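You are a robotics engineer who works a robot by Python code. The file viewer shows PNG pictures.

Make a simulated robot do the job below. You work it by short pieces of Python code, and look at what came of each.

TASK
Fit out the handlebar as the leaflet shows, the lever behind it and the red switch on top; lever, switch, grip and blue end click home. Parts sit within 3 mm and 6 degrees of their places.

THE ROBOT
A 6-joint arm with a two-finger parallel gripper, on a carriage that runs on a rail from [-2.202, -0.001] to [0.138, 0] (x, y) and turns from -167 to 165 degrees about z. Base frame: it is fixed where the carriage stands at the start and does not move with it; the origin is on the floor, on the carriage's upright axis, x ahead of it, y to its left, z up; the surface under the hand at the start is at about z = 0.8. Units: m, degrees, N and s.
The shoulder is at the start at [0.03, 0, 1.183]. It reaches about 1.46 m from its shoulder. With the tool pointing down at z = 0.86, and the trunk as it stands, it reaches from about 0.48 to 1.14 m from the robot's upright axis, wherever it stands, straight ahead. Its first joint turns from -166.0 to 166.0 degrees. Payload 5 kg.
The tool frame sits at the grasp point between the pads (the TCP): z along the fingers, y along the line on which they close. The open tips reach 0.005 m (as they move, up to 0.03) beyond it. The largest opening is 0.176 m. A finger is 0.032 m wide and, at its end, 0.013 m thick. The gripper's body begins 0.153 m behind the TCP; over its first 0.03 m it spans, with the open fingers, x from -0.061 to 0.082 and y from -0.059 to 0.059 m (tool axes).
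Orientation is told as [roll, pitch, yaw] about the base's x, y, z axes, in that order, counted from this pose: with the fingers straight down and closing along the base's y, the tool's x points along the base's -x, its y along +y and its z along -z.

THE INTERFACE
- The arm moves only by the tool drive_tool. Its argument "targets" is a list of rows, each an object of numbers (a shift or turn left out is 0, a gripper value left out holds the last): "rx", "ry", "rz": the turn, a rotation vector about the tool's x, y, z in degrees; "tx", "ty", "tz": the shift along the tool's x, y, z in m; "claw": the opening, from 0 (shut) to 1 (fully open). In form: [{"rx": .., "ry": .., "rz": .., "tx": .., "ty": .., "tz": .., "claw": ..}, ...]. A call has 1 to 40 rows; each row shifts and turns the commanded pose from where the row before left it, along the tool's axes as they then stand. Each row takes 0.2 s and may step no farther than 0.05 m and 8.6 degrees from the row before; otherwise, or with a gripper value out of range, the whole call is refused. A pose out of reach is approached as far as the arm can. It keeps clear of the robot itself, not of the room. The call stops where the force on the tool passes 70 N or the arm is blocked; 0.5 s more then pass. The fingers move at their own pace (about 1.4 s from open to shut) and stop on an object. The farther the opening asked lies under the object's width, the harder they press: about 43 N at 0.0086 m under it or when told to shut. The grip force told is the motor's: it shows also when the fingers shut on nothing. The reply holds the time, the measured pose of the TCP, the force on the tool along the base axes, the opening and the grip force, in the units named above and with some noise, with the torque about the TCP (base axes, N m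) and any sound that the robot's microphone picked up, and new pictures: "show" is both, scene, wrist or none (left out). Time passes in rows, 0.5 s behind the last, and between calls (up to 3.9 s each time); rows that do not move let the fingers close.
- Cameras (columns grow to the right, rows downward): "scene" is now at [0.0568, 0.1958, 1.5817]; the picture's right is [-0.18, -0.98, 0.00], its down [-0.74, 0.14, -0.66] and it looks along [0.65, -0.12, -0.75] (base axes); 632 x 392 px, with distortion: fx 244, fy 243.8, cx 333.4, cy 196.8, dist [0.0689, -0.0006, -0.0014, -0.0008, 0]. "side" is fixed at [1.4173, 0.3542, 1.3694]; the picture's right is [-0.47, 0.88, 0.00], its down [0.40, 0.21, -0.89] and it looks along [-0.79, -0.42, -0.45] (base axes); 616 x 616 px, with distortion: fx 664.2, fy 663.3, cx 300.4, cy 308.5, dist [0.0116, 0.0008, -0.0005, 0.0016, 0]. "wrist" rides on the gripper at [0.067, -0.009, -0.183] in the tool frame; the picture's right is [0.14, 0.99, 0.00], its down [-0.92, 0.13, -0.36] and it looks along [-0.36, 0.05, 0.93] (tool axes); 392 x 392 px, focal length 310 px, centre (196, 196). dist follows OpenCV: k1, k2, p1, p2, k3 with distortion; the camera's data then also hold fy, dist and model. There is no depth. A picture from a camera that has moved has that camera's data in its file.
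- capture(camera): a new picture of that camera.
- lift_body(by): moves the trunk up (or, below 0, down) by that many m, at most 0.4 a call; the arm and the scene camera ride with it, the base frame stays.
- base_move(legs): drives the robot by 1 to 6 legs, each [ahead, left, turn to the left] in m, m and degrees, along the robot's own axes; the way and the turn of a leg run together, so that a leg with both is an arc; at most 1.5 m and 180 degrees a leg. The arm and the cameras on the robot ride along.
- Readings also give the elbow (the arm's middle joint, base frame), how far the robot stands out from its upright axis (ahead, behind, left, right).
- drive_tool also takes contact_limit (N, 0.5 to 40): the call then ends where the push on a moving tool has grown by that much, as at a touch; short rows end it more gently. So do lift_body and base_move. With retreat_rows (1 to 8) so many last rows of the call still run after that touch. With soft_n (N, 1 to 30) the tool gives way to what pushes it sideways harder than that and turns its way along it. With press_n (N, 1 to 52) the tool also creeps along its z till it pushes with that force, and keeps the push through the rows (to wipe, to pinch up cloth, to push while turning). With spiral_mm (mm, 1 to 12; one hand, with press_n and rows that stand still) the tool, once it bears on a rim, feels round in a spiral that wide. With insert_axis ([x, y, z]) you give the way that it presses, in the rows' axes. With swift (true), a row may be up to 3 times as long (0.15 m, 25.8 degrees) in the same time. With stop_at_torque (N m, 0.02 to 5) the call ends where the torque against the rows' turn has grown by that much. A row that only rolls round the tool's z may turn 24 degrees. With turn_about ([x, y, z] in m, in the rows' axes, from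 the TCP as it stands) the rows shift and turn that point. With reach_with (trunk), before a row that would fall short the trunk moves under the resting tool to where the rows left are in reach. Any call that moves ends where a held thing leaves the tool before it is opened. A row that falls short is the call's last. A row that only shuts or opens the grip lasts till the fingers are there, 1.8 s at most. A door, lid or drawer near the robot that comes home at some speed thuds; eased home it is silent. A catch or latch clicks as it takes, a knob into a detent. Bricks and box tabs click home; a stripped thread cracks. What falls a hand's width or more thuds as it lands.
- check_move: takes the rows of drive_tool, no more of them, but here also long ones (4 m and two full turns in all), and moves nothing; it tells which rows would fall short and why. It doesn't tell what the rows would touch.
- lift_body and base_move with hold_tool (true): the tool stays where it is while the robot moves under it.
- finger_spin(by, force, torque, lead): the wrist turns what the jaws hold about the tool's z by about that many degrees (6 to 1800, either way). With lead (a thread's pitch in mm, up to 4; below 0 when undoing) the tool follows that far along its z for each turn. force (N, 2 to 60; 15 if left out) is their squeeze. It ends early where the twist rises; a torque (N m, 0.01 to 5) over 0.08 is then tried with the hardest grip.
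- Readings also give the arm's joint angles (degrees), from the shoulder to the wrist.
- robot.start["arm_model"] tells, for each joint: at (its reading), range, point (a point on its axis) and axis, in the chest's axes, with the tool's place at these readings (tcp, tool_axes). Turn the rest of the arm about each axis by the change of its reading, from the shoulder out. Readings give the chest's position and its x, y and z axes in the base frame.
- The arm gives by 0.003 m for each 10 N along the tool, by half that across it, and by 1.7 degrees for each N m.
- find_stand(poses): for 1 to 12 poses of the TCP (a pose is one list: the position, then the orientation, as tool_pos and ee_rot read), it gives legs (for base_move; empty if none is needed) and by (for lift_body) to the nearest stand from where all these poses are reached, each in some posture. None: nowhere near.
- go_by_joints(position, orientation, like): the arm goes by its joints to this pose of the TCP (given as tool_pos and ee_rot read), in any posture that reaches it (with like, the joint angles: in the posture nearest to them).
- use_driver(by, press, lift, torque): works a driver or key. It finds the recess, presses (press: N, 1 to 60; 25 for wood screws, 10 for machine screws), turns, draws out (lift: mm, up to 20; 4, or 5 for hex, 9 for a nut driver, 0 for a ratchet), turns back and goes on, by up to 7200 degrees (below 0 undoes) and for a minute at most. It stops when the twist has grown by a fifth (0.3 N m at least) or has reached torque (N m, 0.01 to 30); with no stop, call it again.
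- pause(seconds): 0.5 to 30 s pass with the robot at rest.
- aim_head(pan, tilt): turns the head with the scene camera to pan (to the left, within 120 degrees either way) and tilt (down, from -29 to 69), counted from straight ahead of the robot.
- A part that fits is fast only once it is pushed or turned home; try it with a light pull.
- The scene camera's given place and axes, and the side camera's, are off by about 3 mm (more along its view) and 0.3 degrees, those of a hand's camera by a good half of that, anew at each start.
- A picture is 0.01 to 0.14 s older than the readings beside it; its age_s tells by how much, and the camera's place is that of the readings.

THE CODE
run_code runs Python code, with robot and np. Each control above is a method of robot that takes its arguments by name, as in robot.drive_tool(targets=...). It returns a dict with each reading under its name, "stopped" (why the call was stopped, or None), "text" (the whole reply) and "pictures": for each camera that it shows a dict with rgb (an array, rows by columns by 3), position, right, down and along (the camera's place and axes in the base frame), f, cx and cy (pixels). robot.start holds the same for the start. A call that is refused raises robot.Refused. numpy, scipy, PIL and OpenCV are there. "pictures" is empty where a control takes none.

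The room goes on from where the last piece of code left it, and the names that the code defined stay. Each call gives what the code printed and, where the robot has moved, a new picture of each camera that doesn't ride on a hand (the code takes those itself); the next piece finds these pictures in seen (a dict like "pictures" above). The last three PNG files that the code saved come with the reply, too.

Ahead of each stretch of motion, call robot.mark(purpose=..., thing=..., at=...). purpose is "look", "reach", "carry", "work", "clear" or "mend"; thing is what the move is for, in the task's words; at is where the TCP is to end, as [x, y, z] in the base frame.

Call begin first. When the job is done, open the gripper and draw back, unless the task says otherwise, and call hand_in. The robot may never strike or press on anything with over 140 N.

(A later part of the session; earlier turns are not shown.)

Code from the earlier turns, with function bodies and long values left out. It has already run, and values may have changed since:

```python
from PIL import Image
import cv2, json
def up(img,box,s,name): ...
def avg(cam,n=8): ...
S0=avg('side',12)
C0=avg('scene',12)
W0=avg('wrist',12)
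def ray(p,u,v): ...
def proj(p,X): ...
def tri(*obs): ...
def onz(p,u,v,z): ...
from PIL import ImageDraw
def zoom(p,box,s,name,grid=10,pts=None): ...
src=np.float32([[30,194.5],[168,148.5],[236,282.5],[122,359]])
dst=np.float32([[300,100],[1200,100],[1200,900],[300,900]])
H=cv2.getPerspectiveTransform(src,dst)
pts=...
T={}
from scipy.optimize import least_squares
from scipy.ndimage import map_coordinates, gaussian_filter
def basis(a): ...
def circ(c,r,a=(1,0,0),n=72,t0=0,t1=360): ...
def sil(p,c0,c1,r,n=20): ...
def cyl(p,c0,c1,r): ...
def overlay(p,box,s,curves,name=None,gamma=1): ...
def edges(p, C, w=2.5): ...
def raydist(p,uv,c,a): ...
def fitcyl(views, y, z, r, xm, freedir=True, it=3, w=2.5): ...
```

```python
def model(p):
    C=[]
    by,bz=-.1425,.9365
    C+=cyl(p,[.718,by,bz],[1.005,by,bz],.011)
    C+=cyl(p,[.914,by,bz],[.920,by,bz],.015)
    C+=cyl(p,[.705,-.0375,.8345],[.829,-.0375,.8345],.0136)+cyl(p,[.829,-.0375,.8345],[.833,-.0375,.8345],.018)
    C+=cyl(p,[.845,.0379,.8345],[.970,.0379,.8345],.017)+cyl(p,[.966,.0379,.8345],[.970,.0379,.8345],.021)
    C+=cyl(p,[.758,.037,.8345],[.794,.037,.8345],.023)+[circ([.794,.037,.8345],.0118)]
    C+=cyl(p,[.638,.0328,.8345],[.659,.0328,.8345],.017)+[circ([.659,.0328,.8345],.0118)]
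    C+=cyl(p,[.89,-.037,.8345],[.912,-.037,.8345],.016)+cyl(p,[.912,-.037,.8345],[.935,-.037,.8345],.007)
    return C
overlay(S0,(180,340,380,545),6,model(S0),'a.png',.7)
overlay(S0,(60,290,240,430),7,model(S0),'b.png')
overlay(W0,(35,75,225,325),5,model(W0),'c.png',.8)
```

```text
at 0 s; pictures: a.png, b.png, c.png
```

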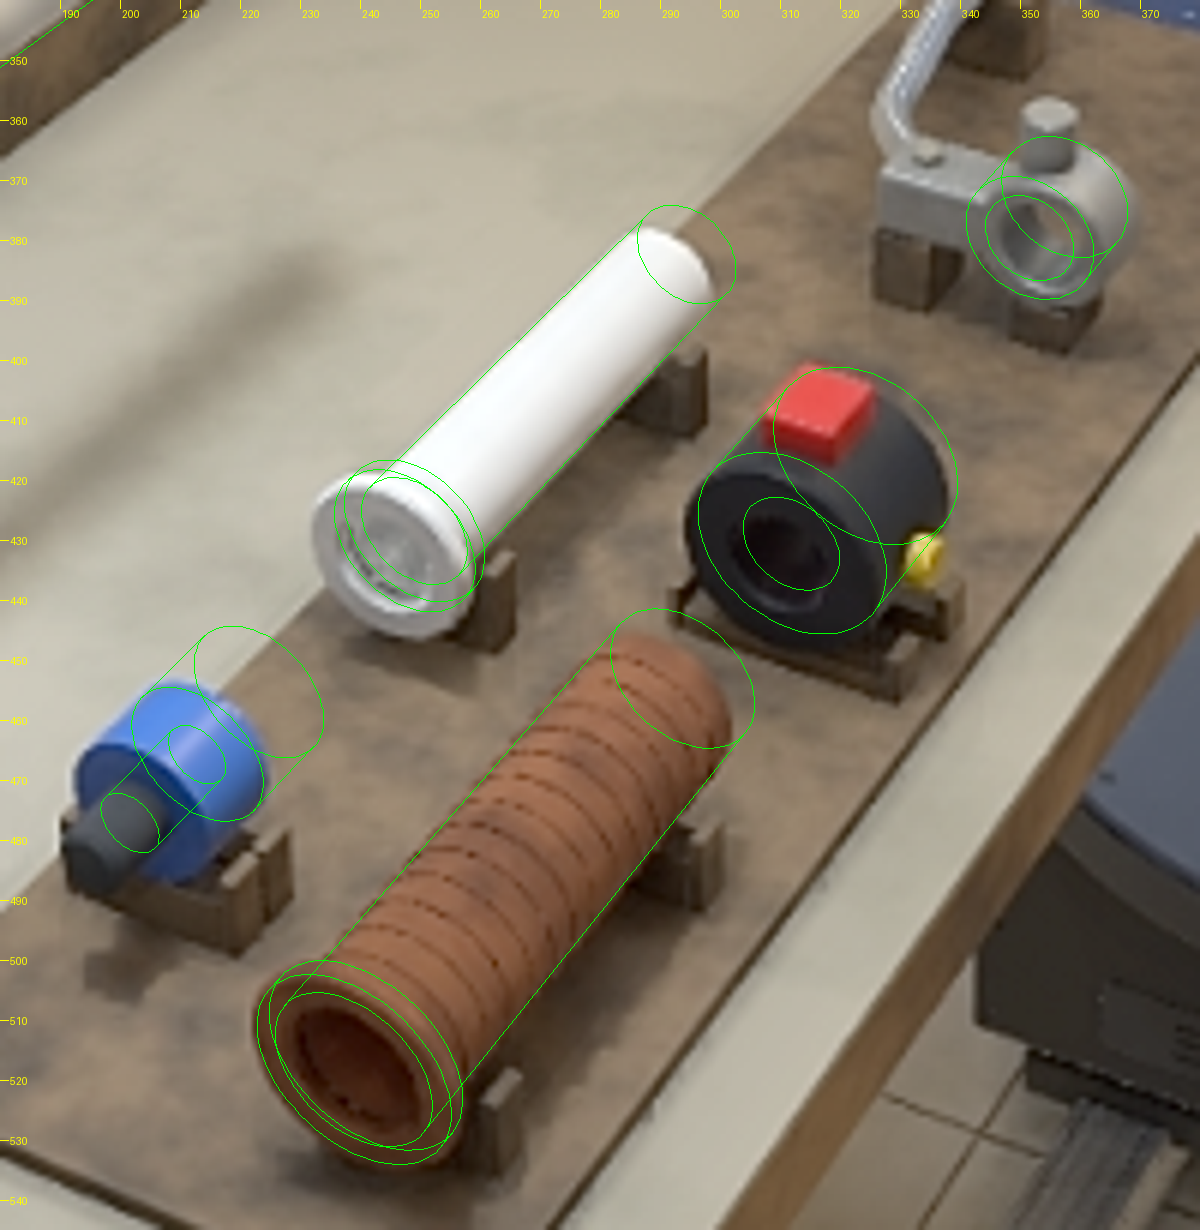

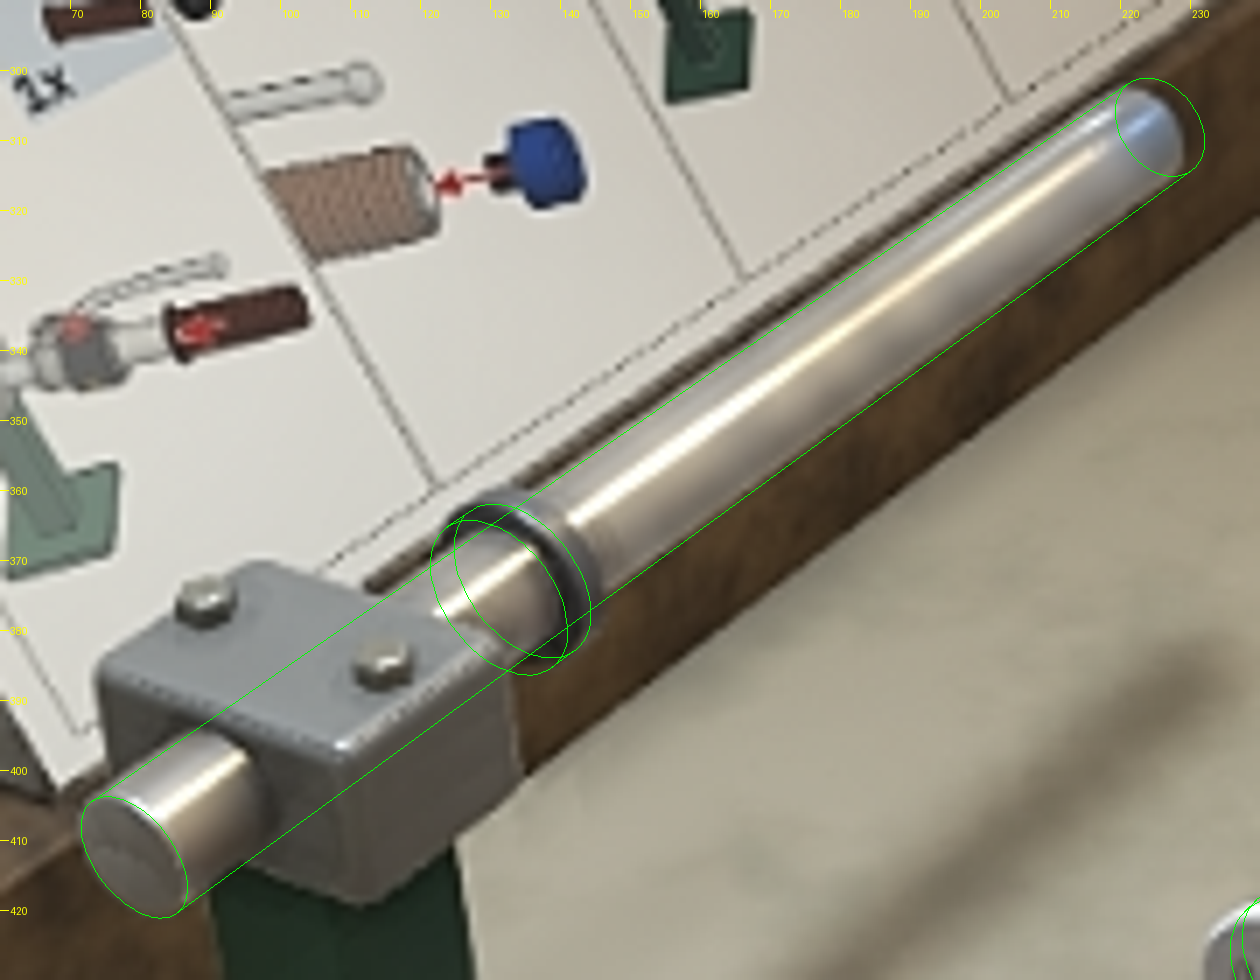

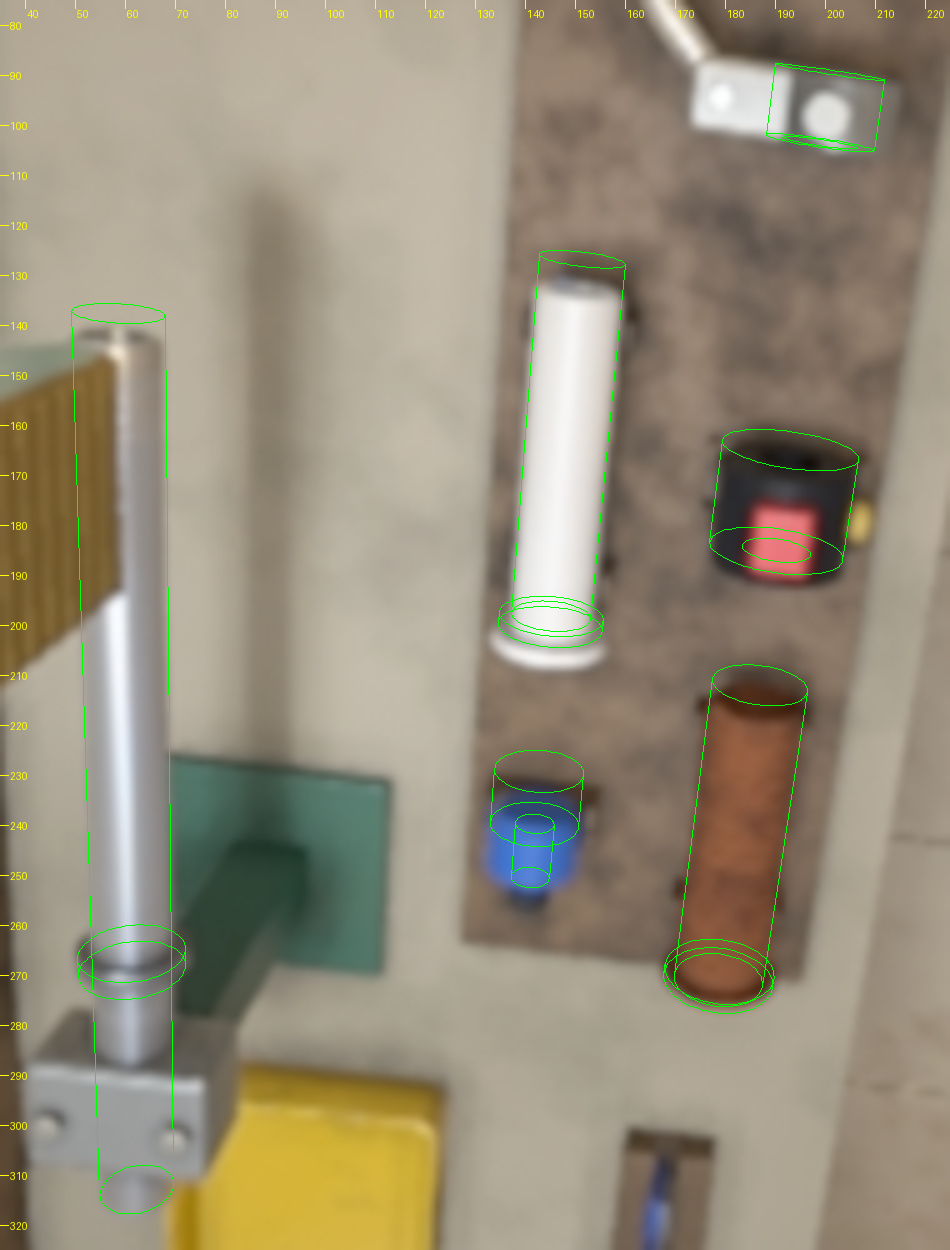

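```python
def onplane(p,u,v,ax,val):
    o,d=ray(p,u,v);return o+d*(val-o[ax])/d[ax]
tcp0=np.array(robot.start['tool_pos'])
for uv in [(58.3,146.7),(59.3,192.7),(16.7,162.3),(21.7,219.3)]:
    print('padL',onplane(W0,*uv,1,tcp0[1]-.088)-tcp0)
for uv in [(337.5,184),(324,227),(375,209),(357,260)]:
    print('padR',onplane(W0,*uv,1,tcp0[1]+.088)-tcp0)
# blade
for uv in [(175.5,85),(170,79),(166,72),(164,55),(162.8,35),(163.5,15),(164.5,2)]:
    print('blade',onz(W0,*uv,.8345))
print('ball',tri((S0,352,325.5),(C0,373.5,231.5)))
print('leaflet base',onz(S0,249,312,.797),onz(S0,0,500,.797))
zoom(S0,(315,315,380,405),13,'a.png')
overlay(S0,(280,390,350,465),14,[],'b.png',.5)
zoom(S0,(250,0,470,200),5,'c.png')
```

```text
padL [-0.0155 -0.088  -0.0045]
padL [ 0.0148 -0.088  -0.0045]
padL [-0.0183 -0.088   0.0422]
padL [ 0.0119 -0.088   0.0414]
padR [-0.0161  0.088  -0.0038]
padR [ 0.0145  0.088  -0.0033]
padR [-0.0177  0.088   0.0395]
padR [0.0119 0.088  0.0406]
blade [ 0.6371 -0.0067  0.8345]
blade [ 0.6297 -0.0159  0.8345]
blade [ 0.6208 -0.023   0.8345]
blade [ 0.598  -0.0283  0.8345]
blade [ 0.572  -0.0327  0.8345]
blade [ 0.5467 -0.0342  0.8345]
blade [ 0.5307 -0.0345  0.8345]
ball (array([ 0.5084, -0.0344,  0.8359]), [array([-0.1, -0. ]), array([-0.,  0.])])
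leaflet base [ 0.4849 -0.2553  0.797 ] [ 1.0496 -0.256   0.797 ]
at 0 s; pictures: a.png, b.png, c.png
```

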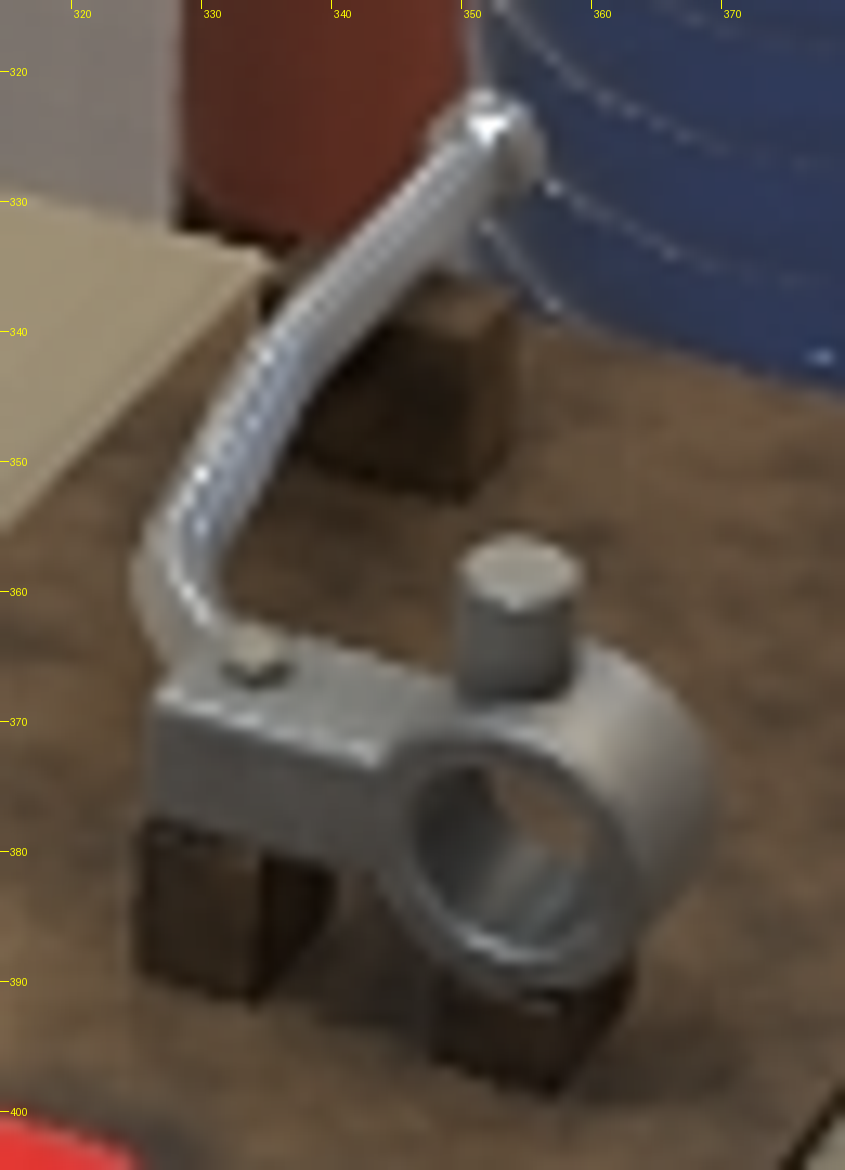

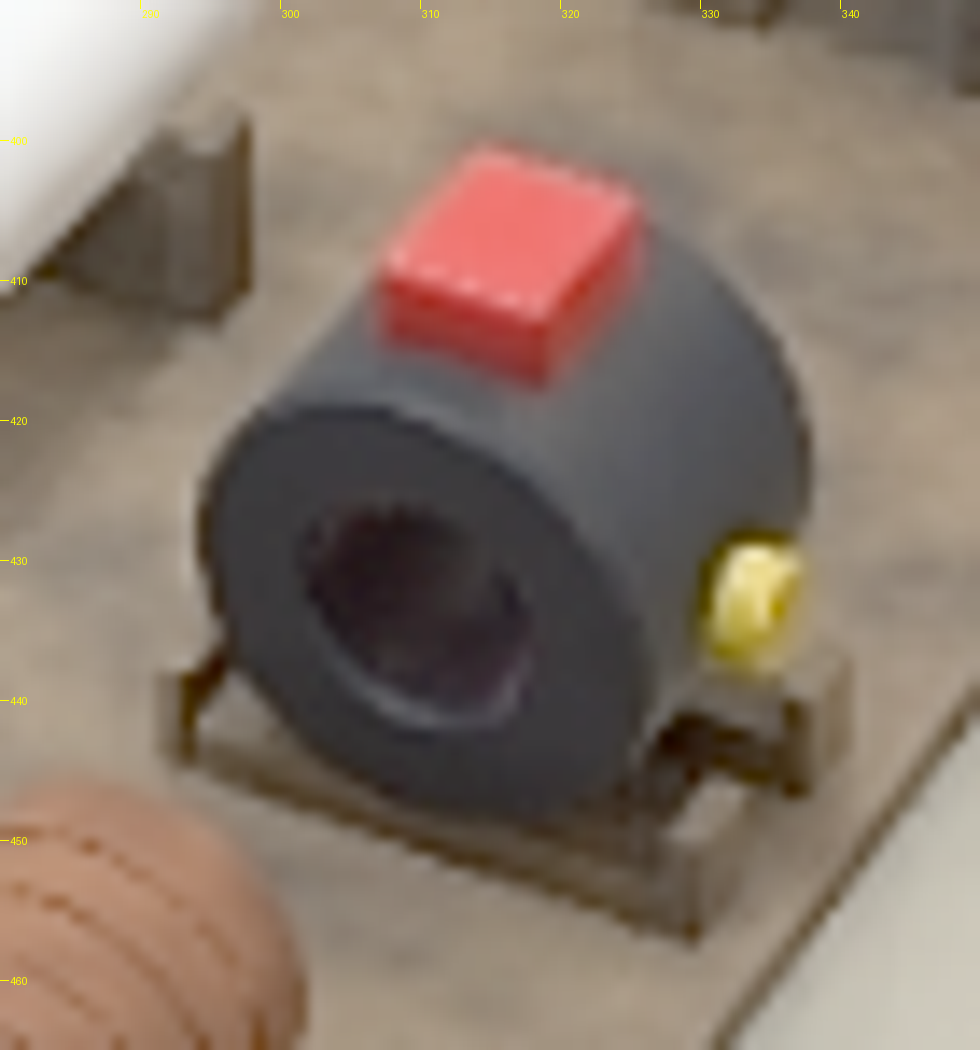

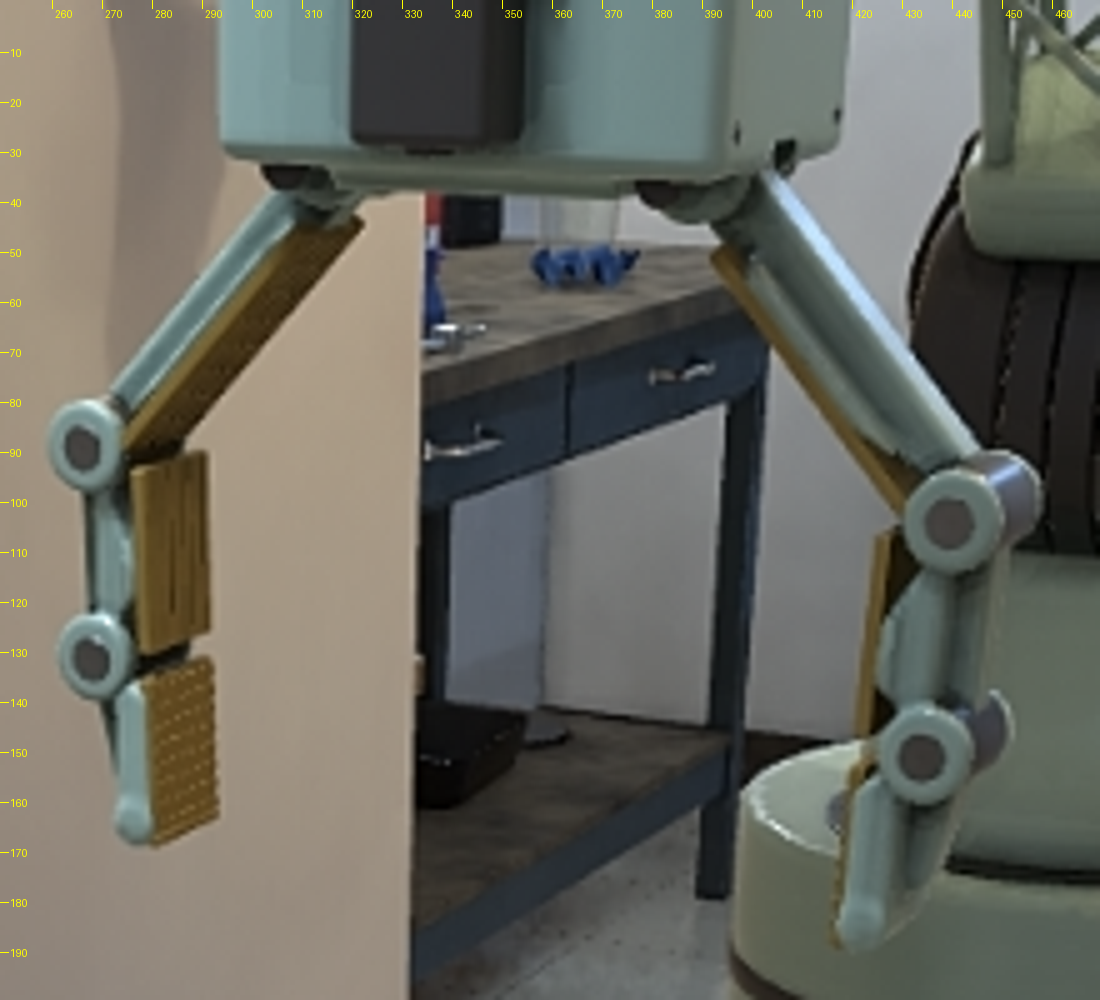

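```python
def box(x0,x1,y0,y1,z0,z1):
    r=lambda z:np.array([[x0,y0,z],[x1,y0,z],[x1,y1,z],[x0,y1,z],[x0,y0,z]])
    return [r(z0),r(z1)]+[np.array([[x,y,z0],[x,y,z1]]) for x in(x0,x1) for y in(y0,y1)]
for n,uv in dict(sbl=(324.9,388.8),sbr=(334.2,391.8),sbb=(340,385),rbl=(347.5,395.8),rbr=(357.3,398.5),rbb=(363.3,392)).items(): print(n,onz(S0,*uv,.802))
print('blk tl',tri((S0,326.4,367.6),(W0,173.0,100.2)))
print('blk tr',tri((S0,343.9,372.5),(W0,191.8,102.6)))
for n,uv in dict(a=(326.4,367.6),b=(343.9,372.5),c=(326.4,377.5),d=(343.5,381.6),st=(324.7,377.8)).items(): print(n,onplane(S0,*uv,0,.6585))
def lev(p,y=.0365,z=.8338):
    return cyl(p,[.6385,y,z],[.6605,y,z],.0172)+[circ([.6605,y,z],.0125)]+box(.6395,.6595,y-.044,y-.014,z-.008,z+.008)+[circ([.6495,y-.004,z+.031],.0065,(0,0,1))]
overlay(S0,(315,345,380,405),16,lev(S0),'a.png')
overlay(W0,(160,70,225,115),16,lev(W0),'b.png')
```

```text
sbl [ 0.6551 -0.0121  0.802 ]
sbr [0.6557 0.0038 0.802 ]
sbb [0.6348 0.0037 0.802 ]
rbl [0.6558 0.0259 0.802 ]
rbr [0.6553 0.0417 0.802 ]
rbb [0.6354 0.0427 0.802 ]
blk tl (array([ 0.6592, -0.0079,  0.8434]), [array([0.3, 0. ]), array([-0.3,  0.1])])
blk tr (array([0.6588, 0.0208, 0.8432]), [array([0.4, 0. ]), array([-0.4,  0.1])])
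a [ 0.6585 -0.0087  0.8429]
b [0.6585 0.0199 0.8429]
c [ 0.6585 -0.0084  0.8255]
d [0.6585 0.0198 0.8269]
st [ 0.6585 -0.0112  0.8241]
at 0 s; pictures: a.png, b.png
```

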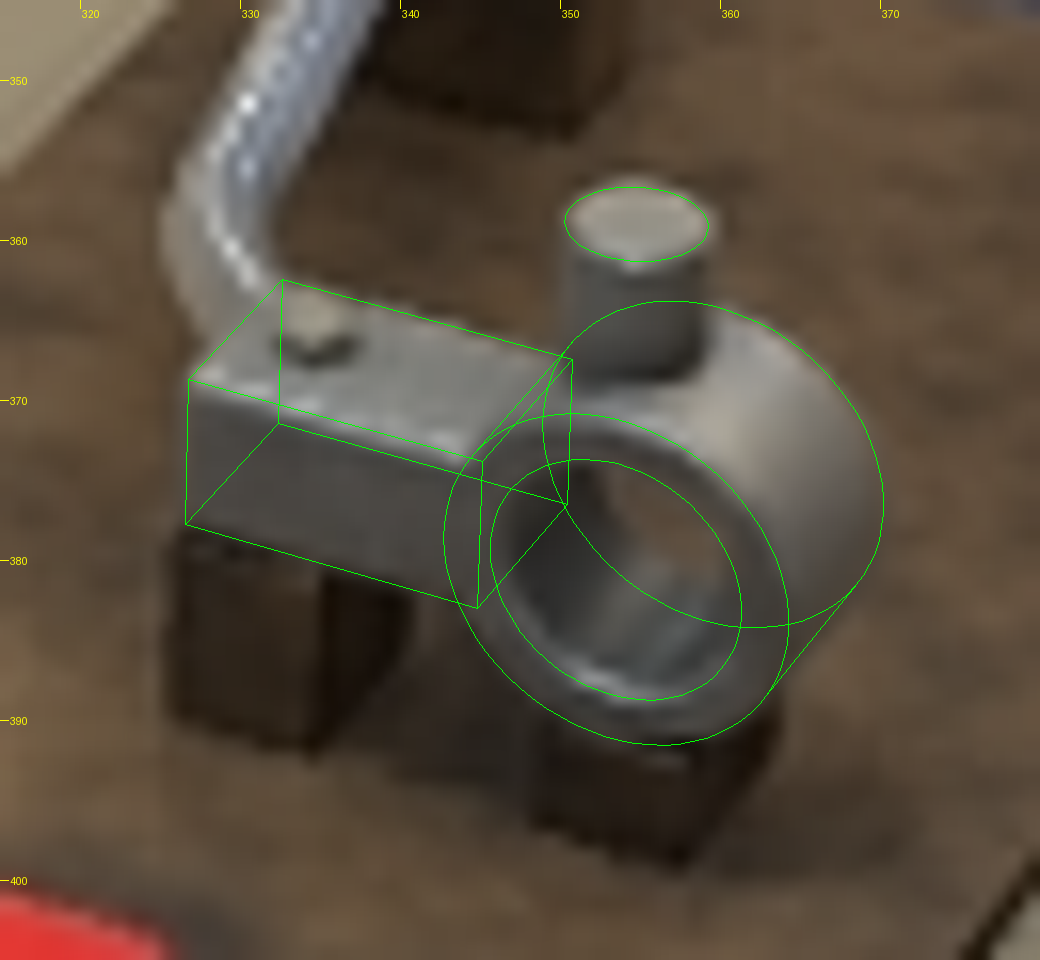

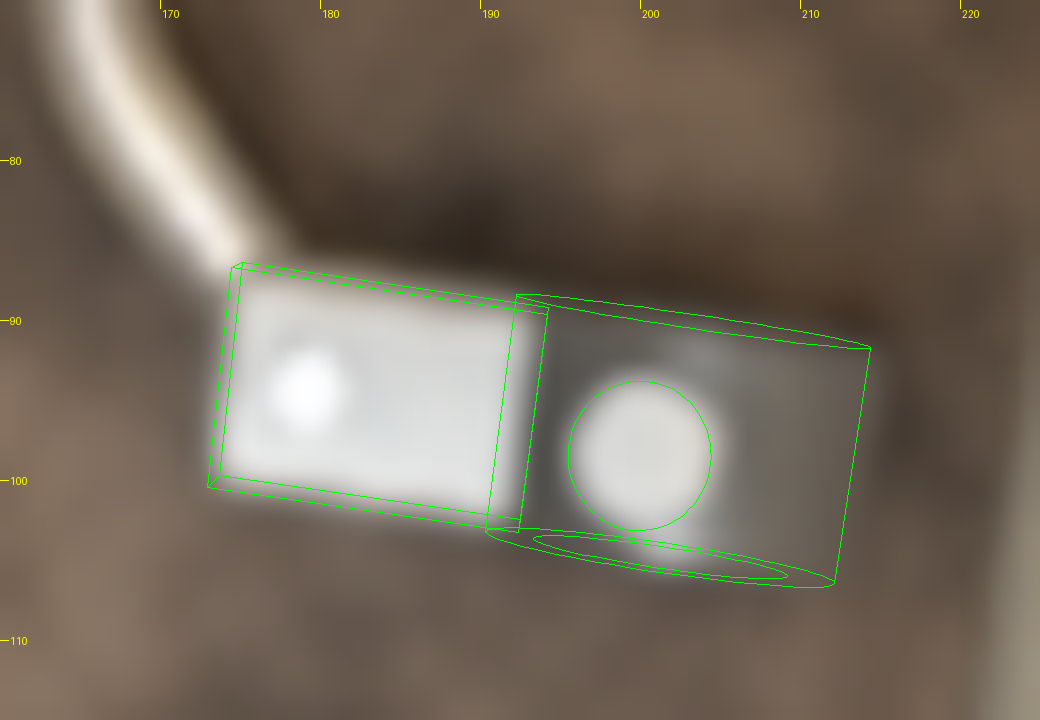

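```python
from scipy.spatial.transform import Rotation as Rot
R0=np.diag([-1.,1,-1])
def Rof(e): return Rot.from_euler('xyz',e,degrees=True).as_matrix()@R0
last=robot.start
LOG=[]
def show(r):
    global last
    last=r;LOG.append({k:v for k,v in r.items() if k!='pictures'})
    print('t',r['time'],'pos',r['tool_pos'],'rot',r['ee_rot'],'F',r['contact_force'],'T',r['wrist_torque'],'open',r['opening'],'grip',r['grip_force'],'stopped',r['stopped'])
    skip=('time','tool_pos','ee_rot','contact_force','wrist_torque','opening','grip_force','joint angles','elbow','trunk travel','robot x','stands out','chest','head pan')
    ex=[l for l in r['text'].split('\n') if l.strip() and not l.startswith(skip)]
    if ex: print('   ',' | '.join(ex))
    return r
def path(P,rad=.02):
    # polyline with rounded corners, densely sampled
    P=[np.array(p,float) for p in P];out=[P[0]]
    for i in range(1,len(P)-1):
        a,b,c=P[i-1],P[i],P[i+1];la=np.linalg.norm(b-a);lc=np.linalg.norm(c-b)
        r=rad[i-1] if np.ndim(rad) else rad
        ra=min(r,la*(1 if i==1 else .5));rc=min(r,lc*(1 if i==len(P)-2 else .5))
        s=b+(a-b)/la*ra;e=b+(c-b)/lc*rc
        for t in np.linspace(0,1,12): out.append((1-t)**2*s+2*t*(1-t)*b+t*t*e)
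    out.append(P[-1]);return np.array(out)
def rows_for(way,claw=None,vmax=.035,acc=.012,rad=.02,start=None,rot=(0,0,0),rot0=None,clawspan=(0,1),v0=.006,v1=.004):
    p0=np.array(last['tool_pos'] if start is None else start,float)
    D=path([p0]+list(way),rad);s=np.r_[0,np.cumsum(np.linalg.norm(np.diff(D,axis=0),axis=1))];L=s[-1]
    ss=np.linspace(0,L,400);v=np.minimum(vmax,np.minimum(np.sqrt(v0**2+2*acc*ss),np.sqrt(v1**2+2*acc*.7*(L-ss))))
    tt=np.r_[0,np.cumsum(np.diff(ss)/(.5*(v[1:]+v[:-1])))];n=max(1,int(np.ceil(tt[-1])))
    sk=np.interp(np.linspace(0,tt[-1],n+1),tt,ss)
    Q=np.stack([np.interp(sk,s,D[:,k]) for k in range(3)],1)
    Ra=Rof(rot if rot0 is None else rot0);Rb=Rof(rot);dv=Rot.from_matrix(Ra.T@Rb).as_rotvec()/n
    rows=[];Rc=Ra;c0=last['opening']/.176
    for i in range(n):
        d=Rc.T@(Q[i+1]-Q[i]);row=dict(tx=float(d[0]),ty=float(d[1]),tz=float(d[2]))
        if np.linalg.norm(dv)>1e-7: row.update(zip(('rx','ry','rz'),map(float,np.degrees(dv))))
        if claw is not None:
            f=np.clip((sk[i+1]/L-clawspan[0])/(clawspan[1]-clawspan[0]),0,1)
            if f>0: row['claw']=float(np.clip(c0+(claw-c0)*f,0,1))
        rows.append(row);Rc=Rc@Rot.from_rotvec(dv).as_matrix()
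    return rows
rows=rows_for([[.6605,.023,.96],[.6605,.023,.915]],claw=.45,clawspan=(0,.7),rad=.04)
print(len(rows),robot.check_move(targets=rows)['text'])
robot.mark(purpose='reach',thing='lever',at=[.6605,.023,.8585])
show(robot.drive_tool(targets=rows))
W1=avg('wrist',6);S1=avg('side',6)
overlay(W1,(0,0,392,392),3,lev(W1,.0367,.8345),'a.png')
overlay(S1,(280,220,420,420),6,lev(S1,.0367,.8345)+[np.array([last['tool_pos']])],'b.png')
```

```text
10 every row is in reach
t 2.5 pos [0.6598, 0.0236, 0.9163] rot [-0.1, 0.3, 0.0] F [0.2, 0.1, 0.2] T [-0.02, -0.05, 0.05] open 0.0788 grip 0.0 stopped None
    joints allow a turn about the tool's z of: [170.0, -170.0]
at 2 s; pictures: scene, side, a.png, b.png
```

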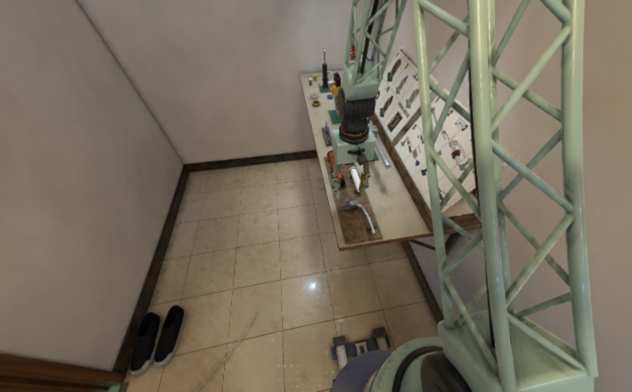

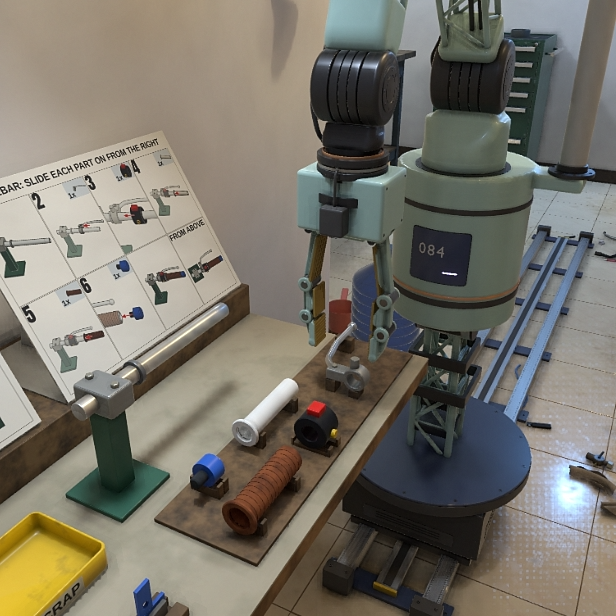

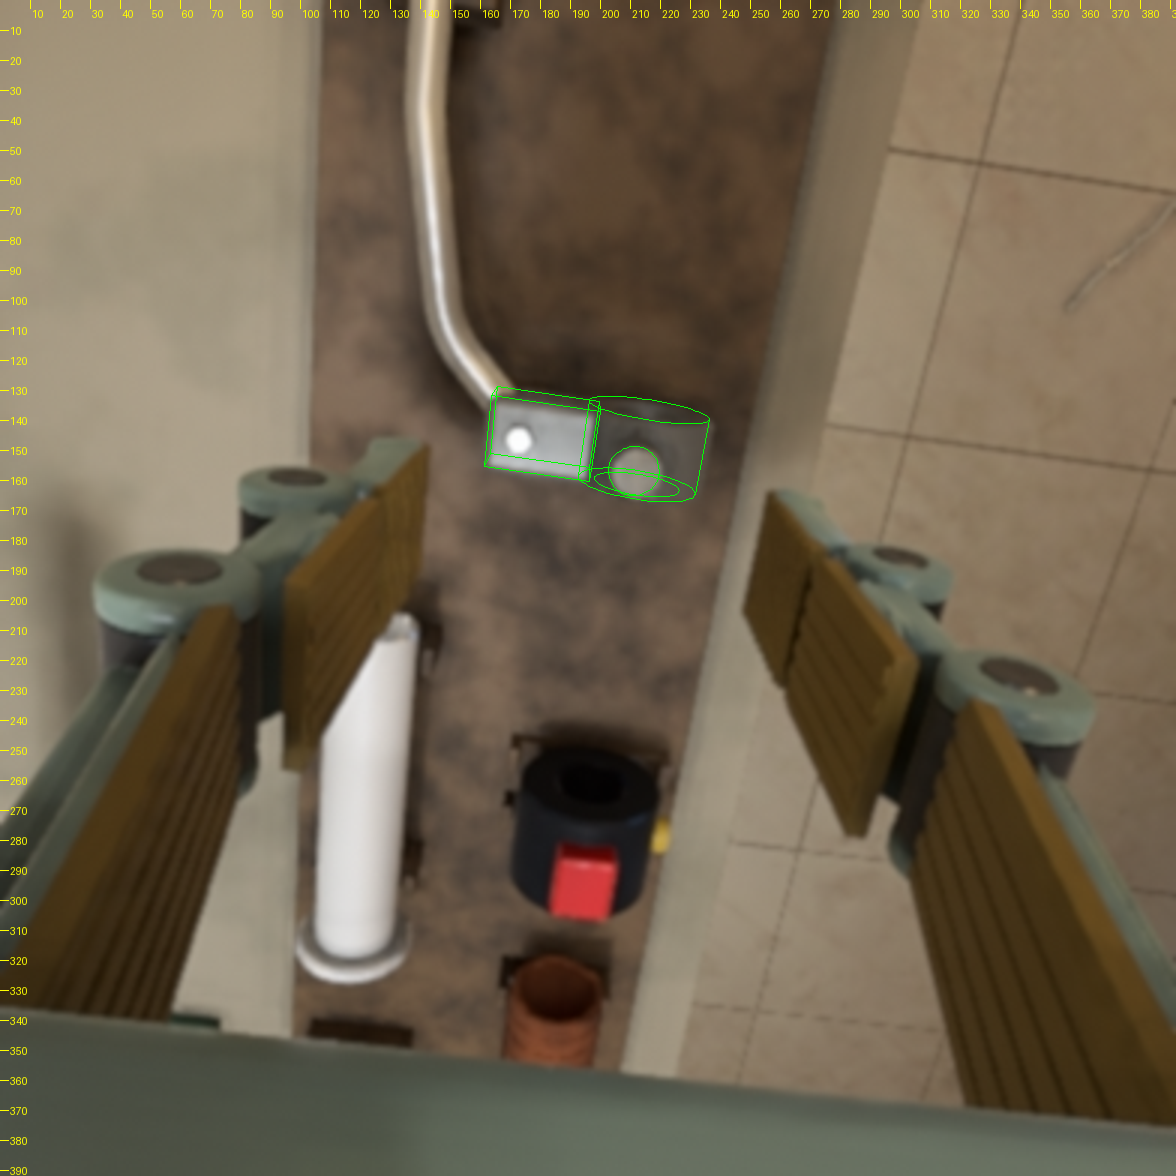

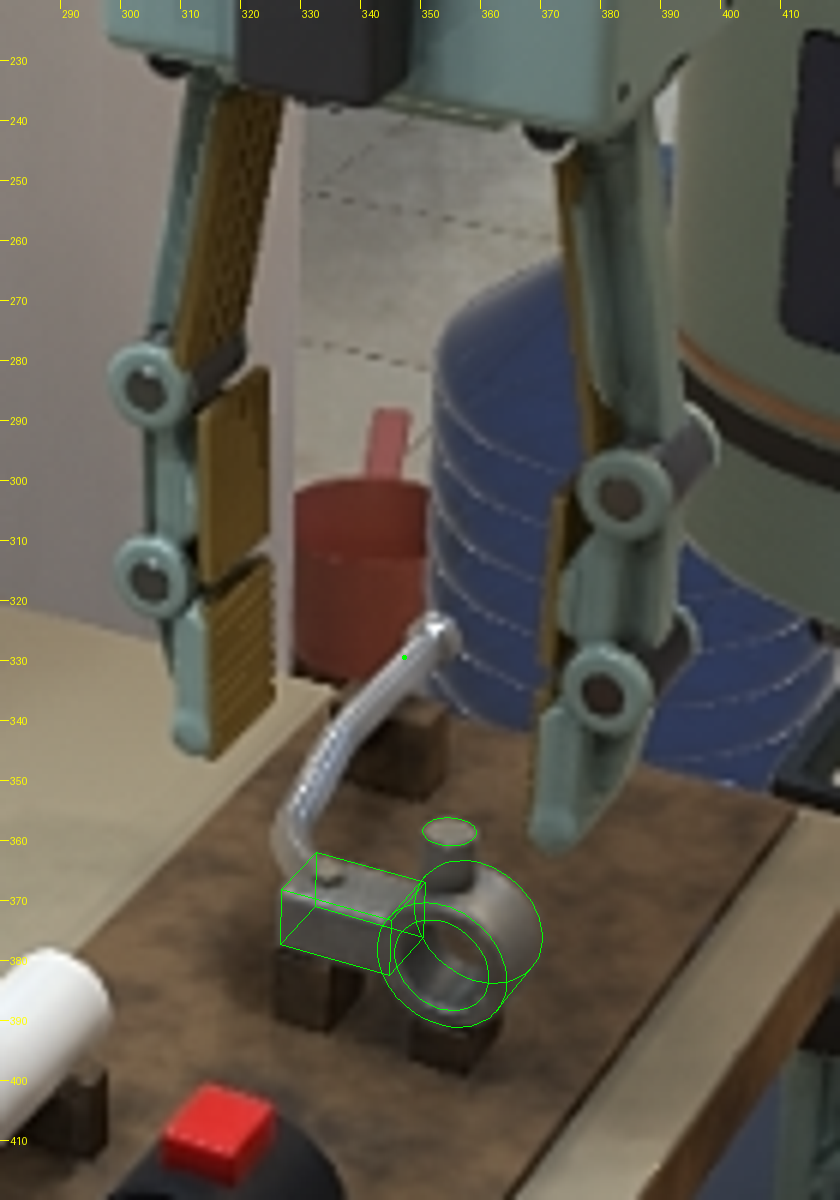

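```python
tcp=np.array(last['tool_pos'])
print(tri((S1,315.3,346.5),(W1,140,192))[0]-tcp, tri((S1,325.7,338.3),(W1,143,148.5))[0]-tcp)
for uv in [(143,148.5),(140,192)]: print(onplane(W1,*uv,1,tcp[1]-.0394)-tcp)
for uv in [(255.7,164),(247.5,203)]: print(onplane(W1,*uv,1,tcp[1]+.0394)-tcp)
for uv in [(315.3,346.5),(325.7,338.3)]: print(onplane(S1,*uv,1,tcp[1]-.0394)-tcp)
print(W1['position'],W1['along'],last['text'])
print(tri((S1,355,359),(W1,211,157)),tri((S1,334.6,365),(W1,173,146.7)),tri((S1,316.2,406.2),(W1,194.5,296.5)))
print(tri((W0,200.4,98),(W1,211,157)),tri((W0,191.4,183.6),(W1,194.5,296.5)))
overlay(W1,(130,90,250,180),10,[],'a.png')
overlay(W1,(90,190,240,360),7,[],'b.png',.6)
```

```text
[ 0.018  -0.0408 -0.0297] [-0.0142 -0.0407 -0.032 ]
[-0.0166 -0.0394 -0.0217]
[ 0.0156 -0.0394 -0.0241]
[-0.0146  0.0394 -0.0306]
[ 0.0153  0.0394 -0.0298]
[ 0.0221 -0.0394 -0.0271]
[-0.0117 -0.0394 -0.0304]
[0.5941 0.0134 1.0989] [ 0.3554  0.0484 -0.9335] time: 2.5
tool_pos: [0.6598, 0.0236, 0.9163]
ee_rot: [-0.1, 0.3, 0.0]
contact_force: [0.2, 0.1, 0.2]
wrist_torque: [-0.02, -0.05, 0.05]
opening: 0.0788
grip_force: 0.0
joint angles: [-2.1, 37.1, 0.0, 122.7, -0.3, 20.5, 2.3]
elbow: [0.4536, 0.0153, 1.6752]
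joints allow a turn about the tool's z of: [170.0, -170.0]
trunk travel left (down, up): [-0.15, 0.2]
robot x, y, heading: [-0.0012, -0.0011, 0.2]
stands out: [0.722, 2.432, 0.346, 0.247]
chest position: [-0.0003, 0.0005, 1.1823]
chest axes: [[1.0, 0.0, 0.0001], [0.0, 1.0, 0.0], [-0.0001, 0.0, 1.0]]
head pan, tilt: [-10.5, 48.8]
(array([0.6495, 0.0326, 0.8649]), [array([-0.1, -0. ]), array([ 0.2, -0. ])]) (array([0.6501, 0.0012, 0.8457]), [array([0.3, 0. ]), array([-0.5,  0.1])]) (array([0.7818, 0.0374, 0.8656]), [array([0.4, 0.1]), array([-0.6,  0.2])])
(array([0.6486, 0.0325, 0.8687]), [array([-0.3,  0. ]), array([ 0.5, -0.1])]) (array([0.7798, 0.0376, 0.8677]), [array([ 0.1, -0. ]), array([-0.2,  0. ])])
at 2 s; pictures: a.png, b.png
```

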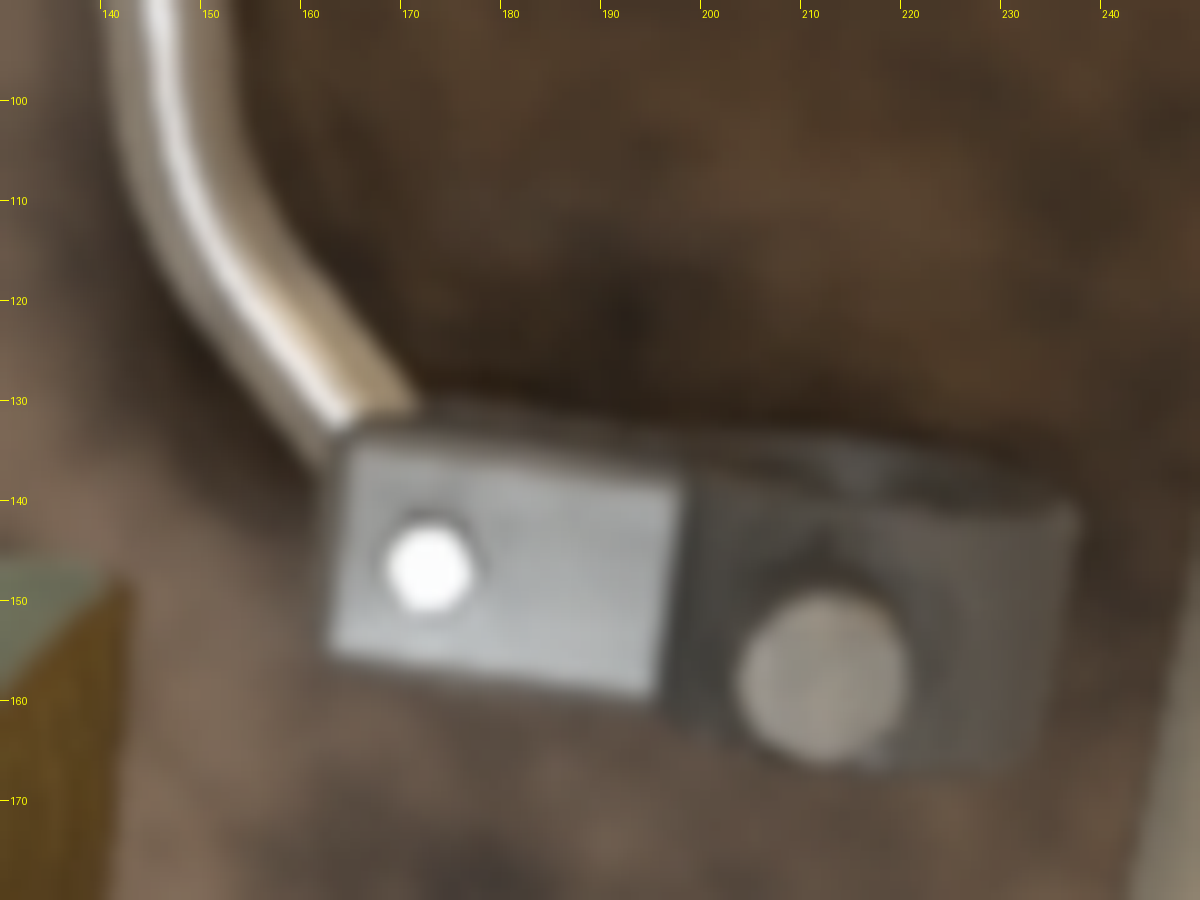

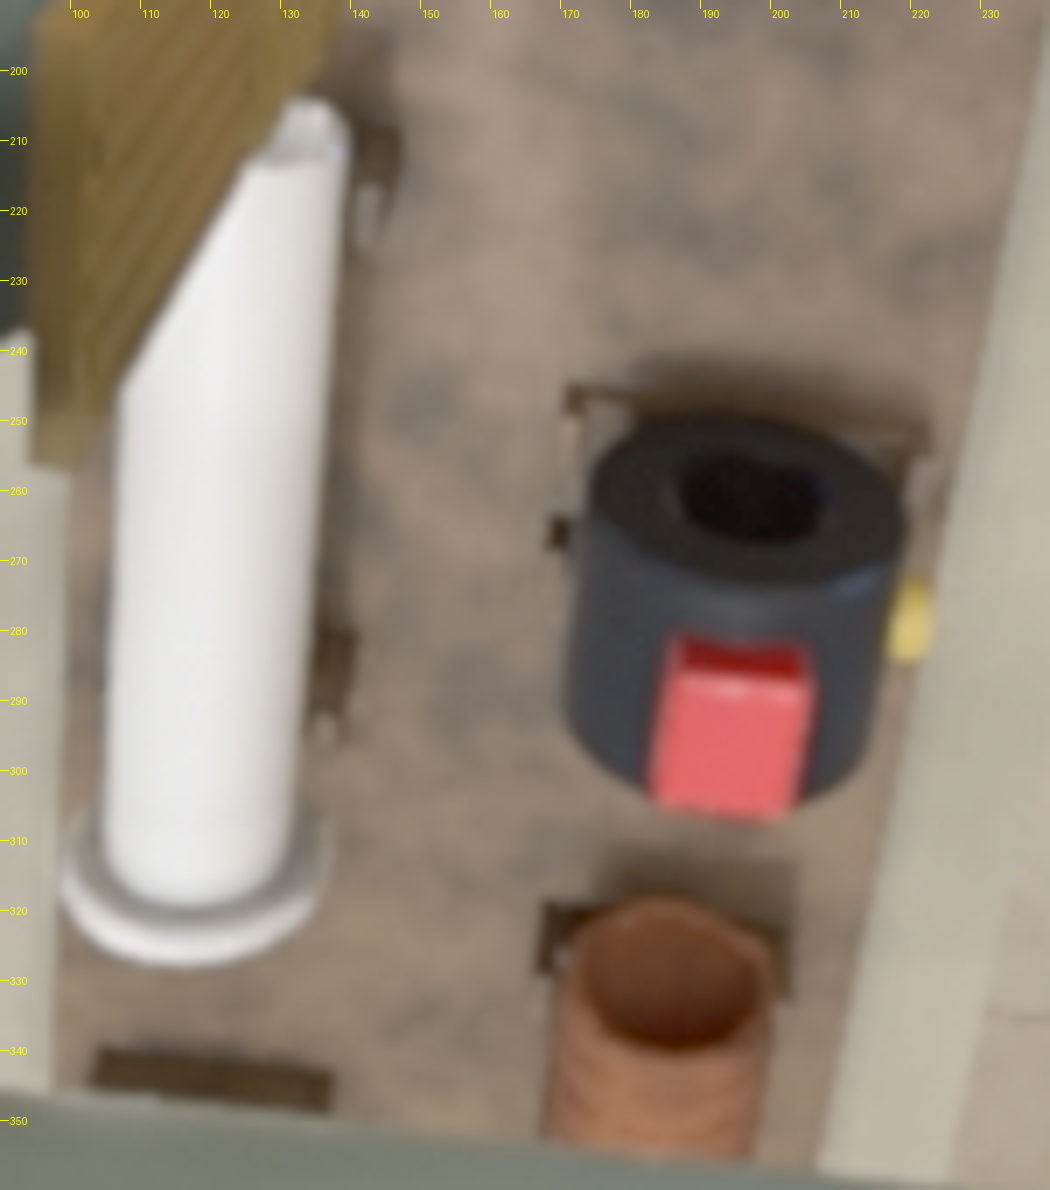

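```python
CMD=np.array([.6605,.023,.915])
rows=rows_for([[.6605,.023,.8585]],start=CMD);CMD=np.array([.6605,.023,.8585])
show(robot.drive_tool(targets=rows))
W=avg('wrist',3);S=avg('side',3)
overlay(W,(100,100,300,260),5,lev(W,.037,.8345),'a.png')
overlay(S,(300,310,400,410),9,lev(S,.037,.8345),'b.png')
```

```text
t 3.8 pos [0.6615, 0.024, 0.8578] rot [-0.1, 0.3, 0.0] F [-0.5, -0.2, -0.2] T [0.0, -0.01, -0.02] open 0.0788 grip 0.0 stopped None
    joints allow a turn about the tool's z of: [170.0, -170.0]
at 4 s; pictures: scene, side, a.png, b.png
```

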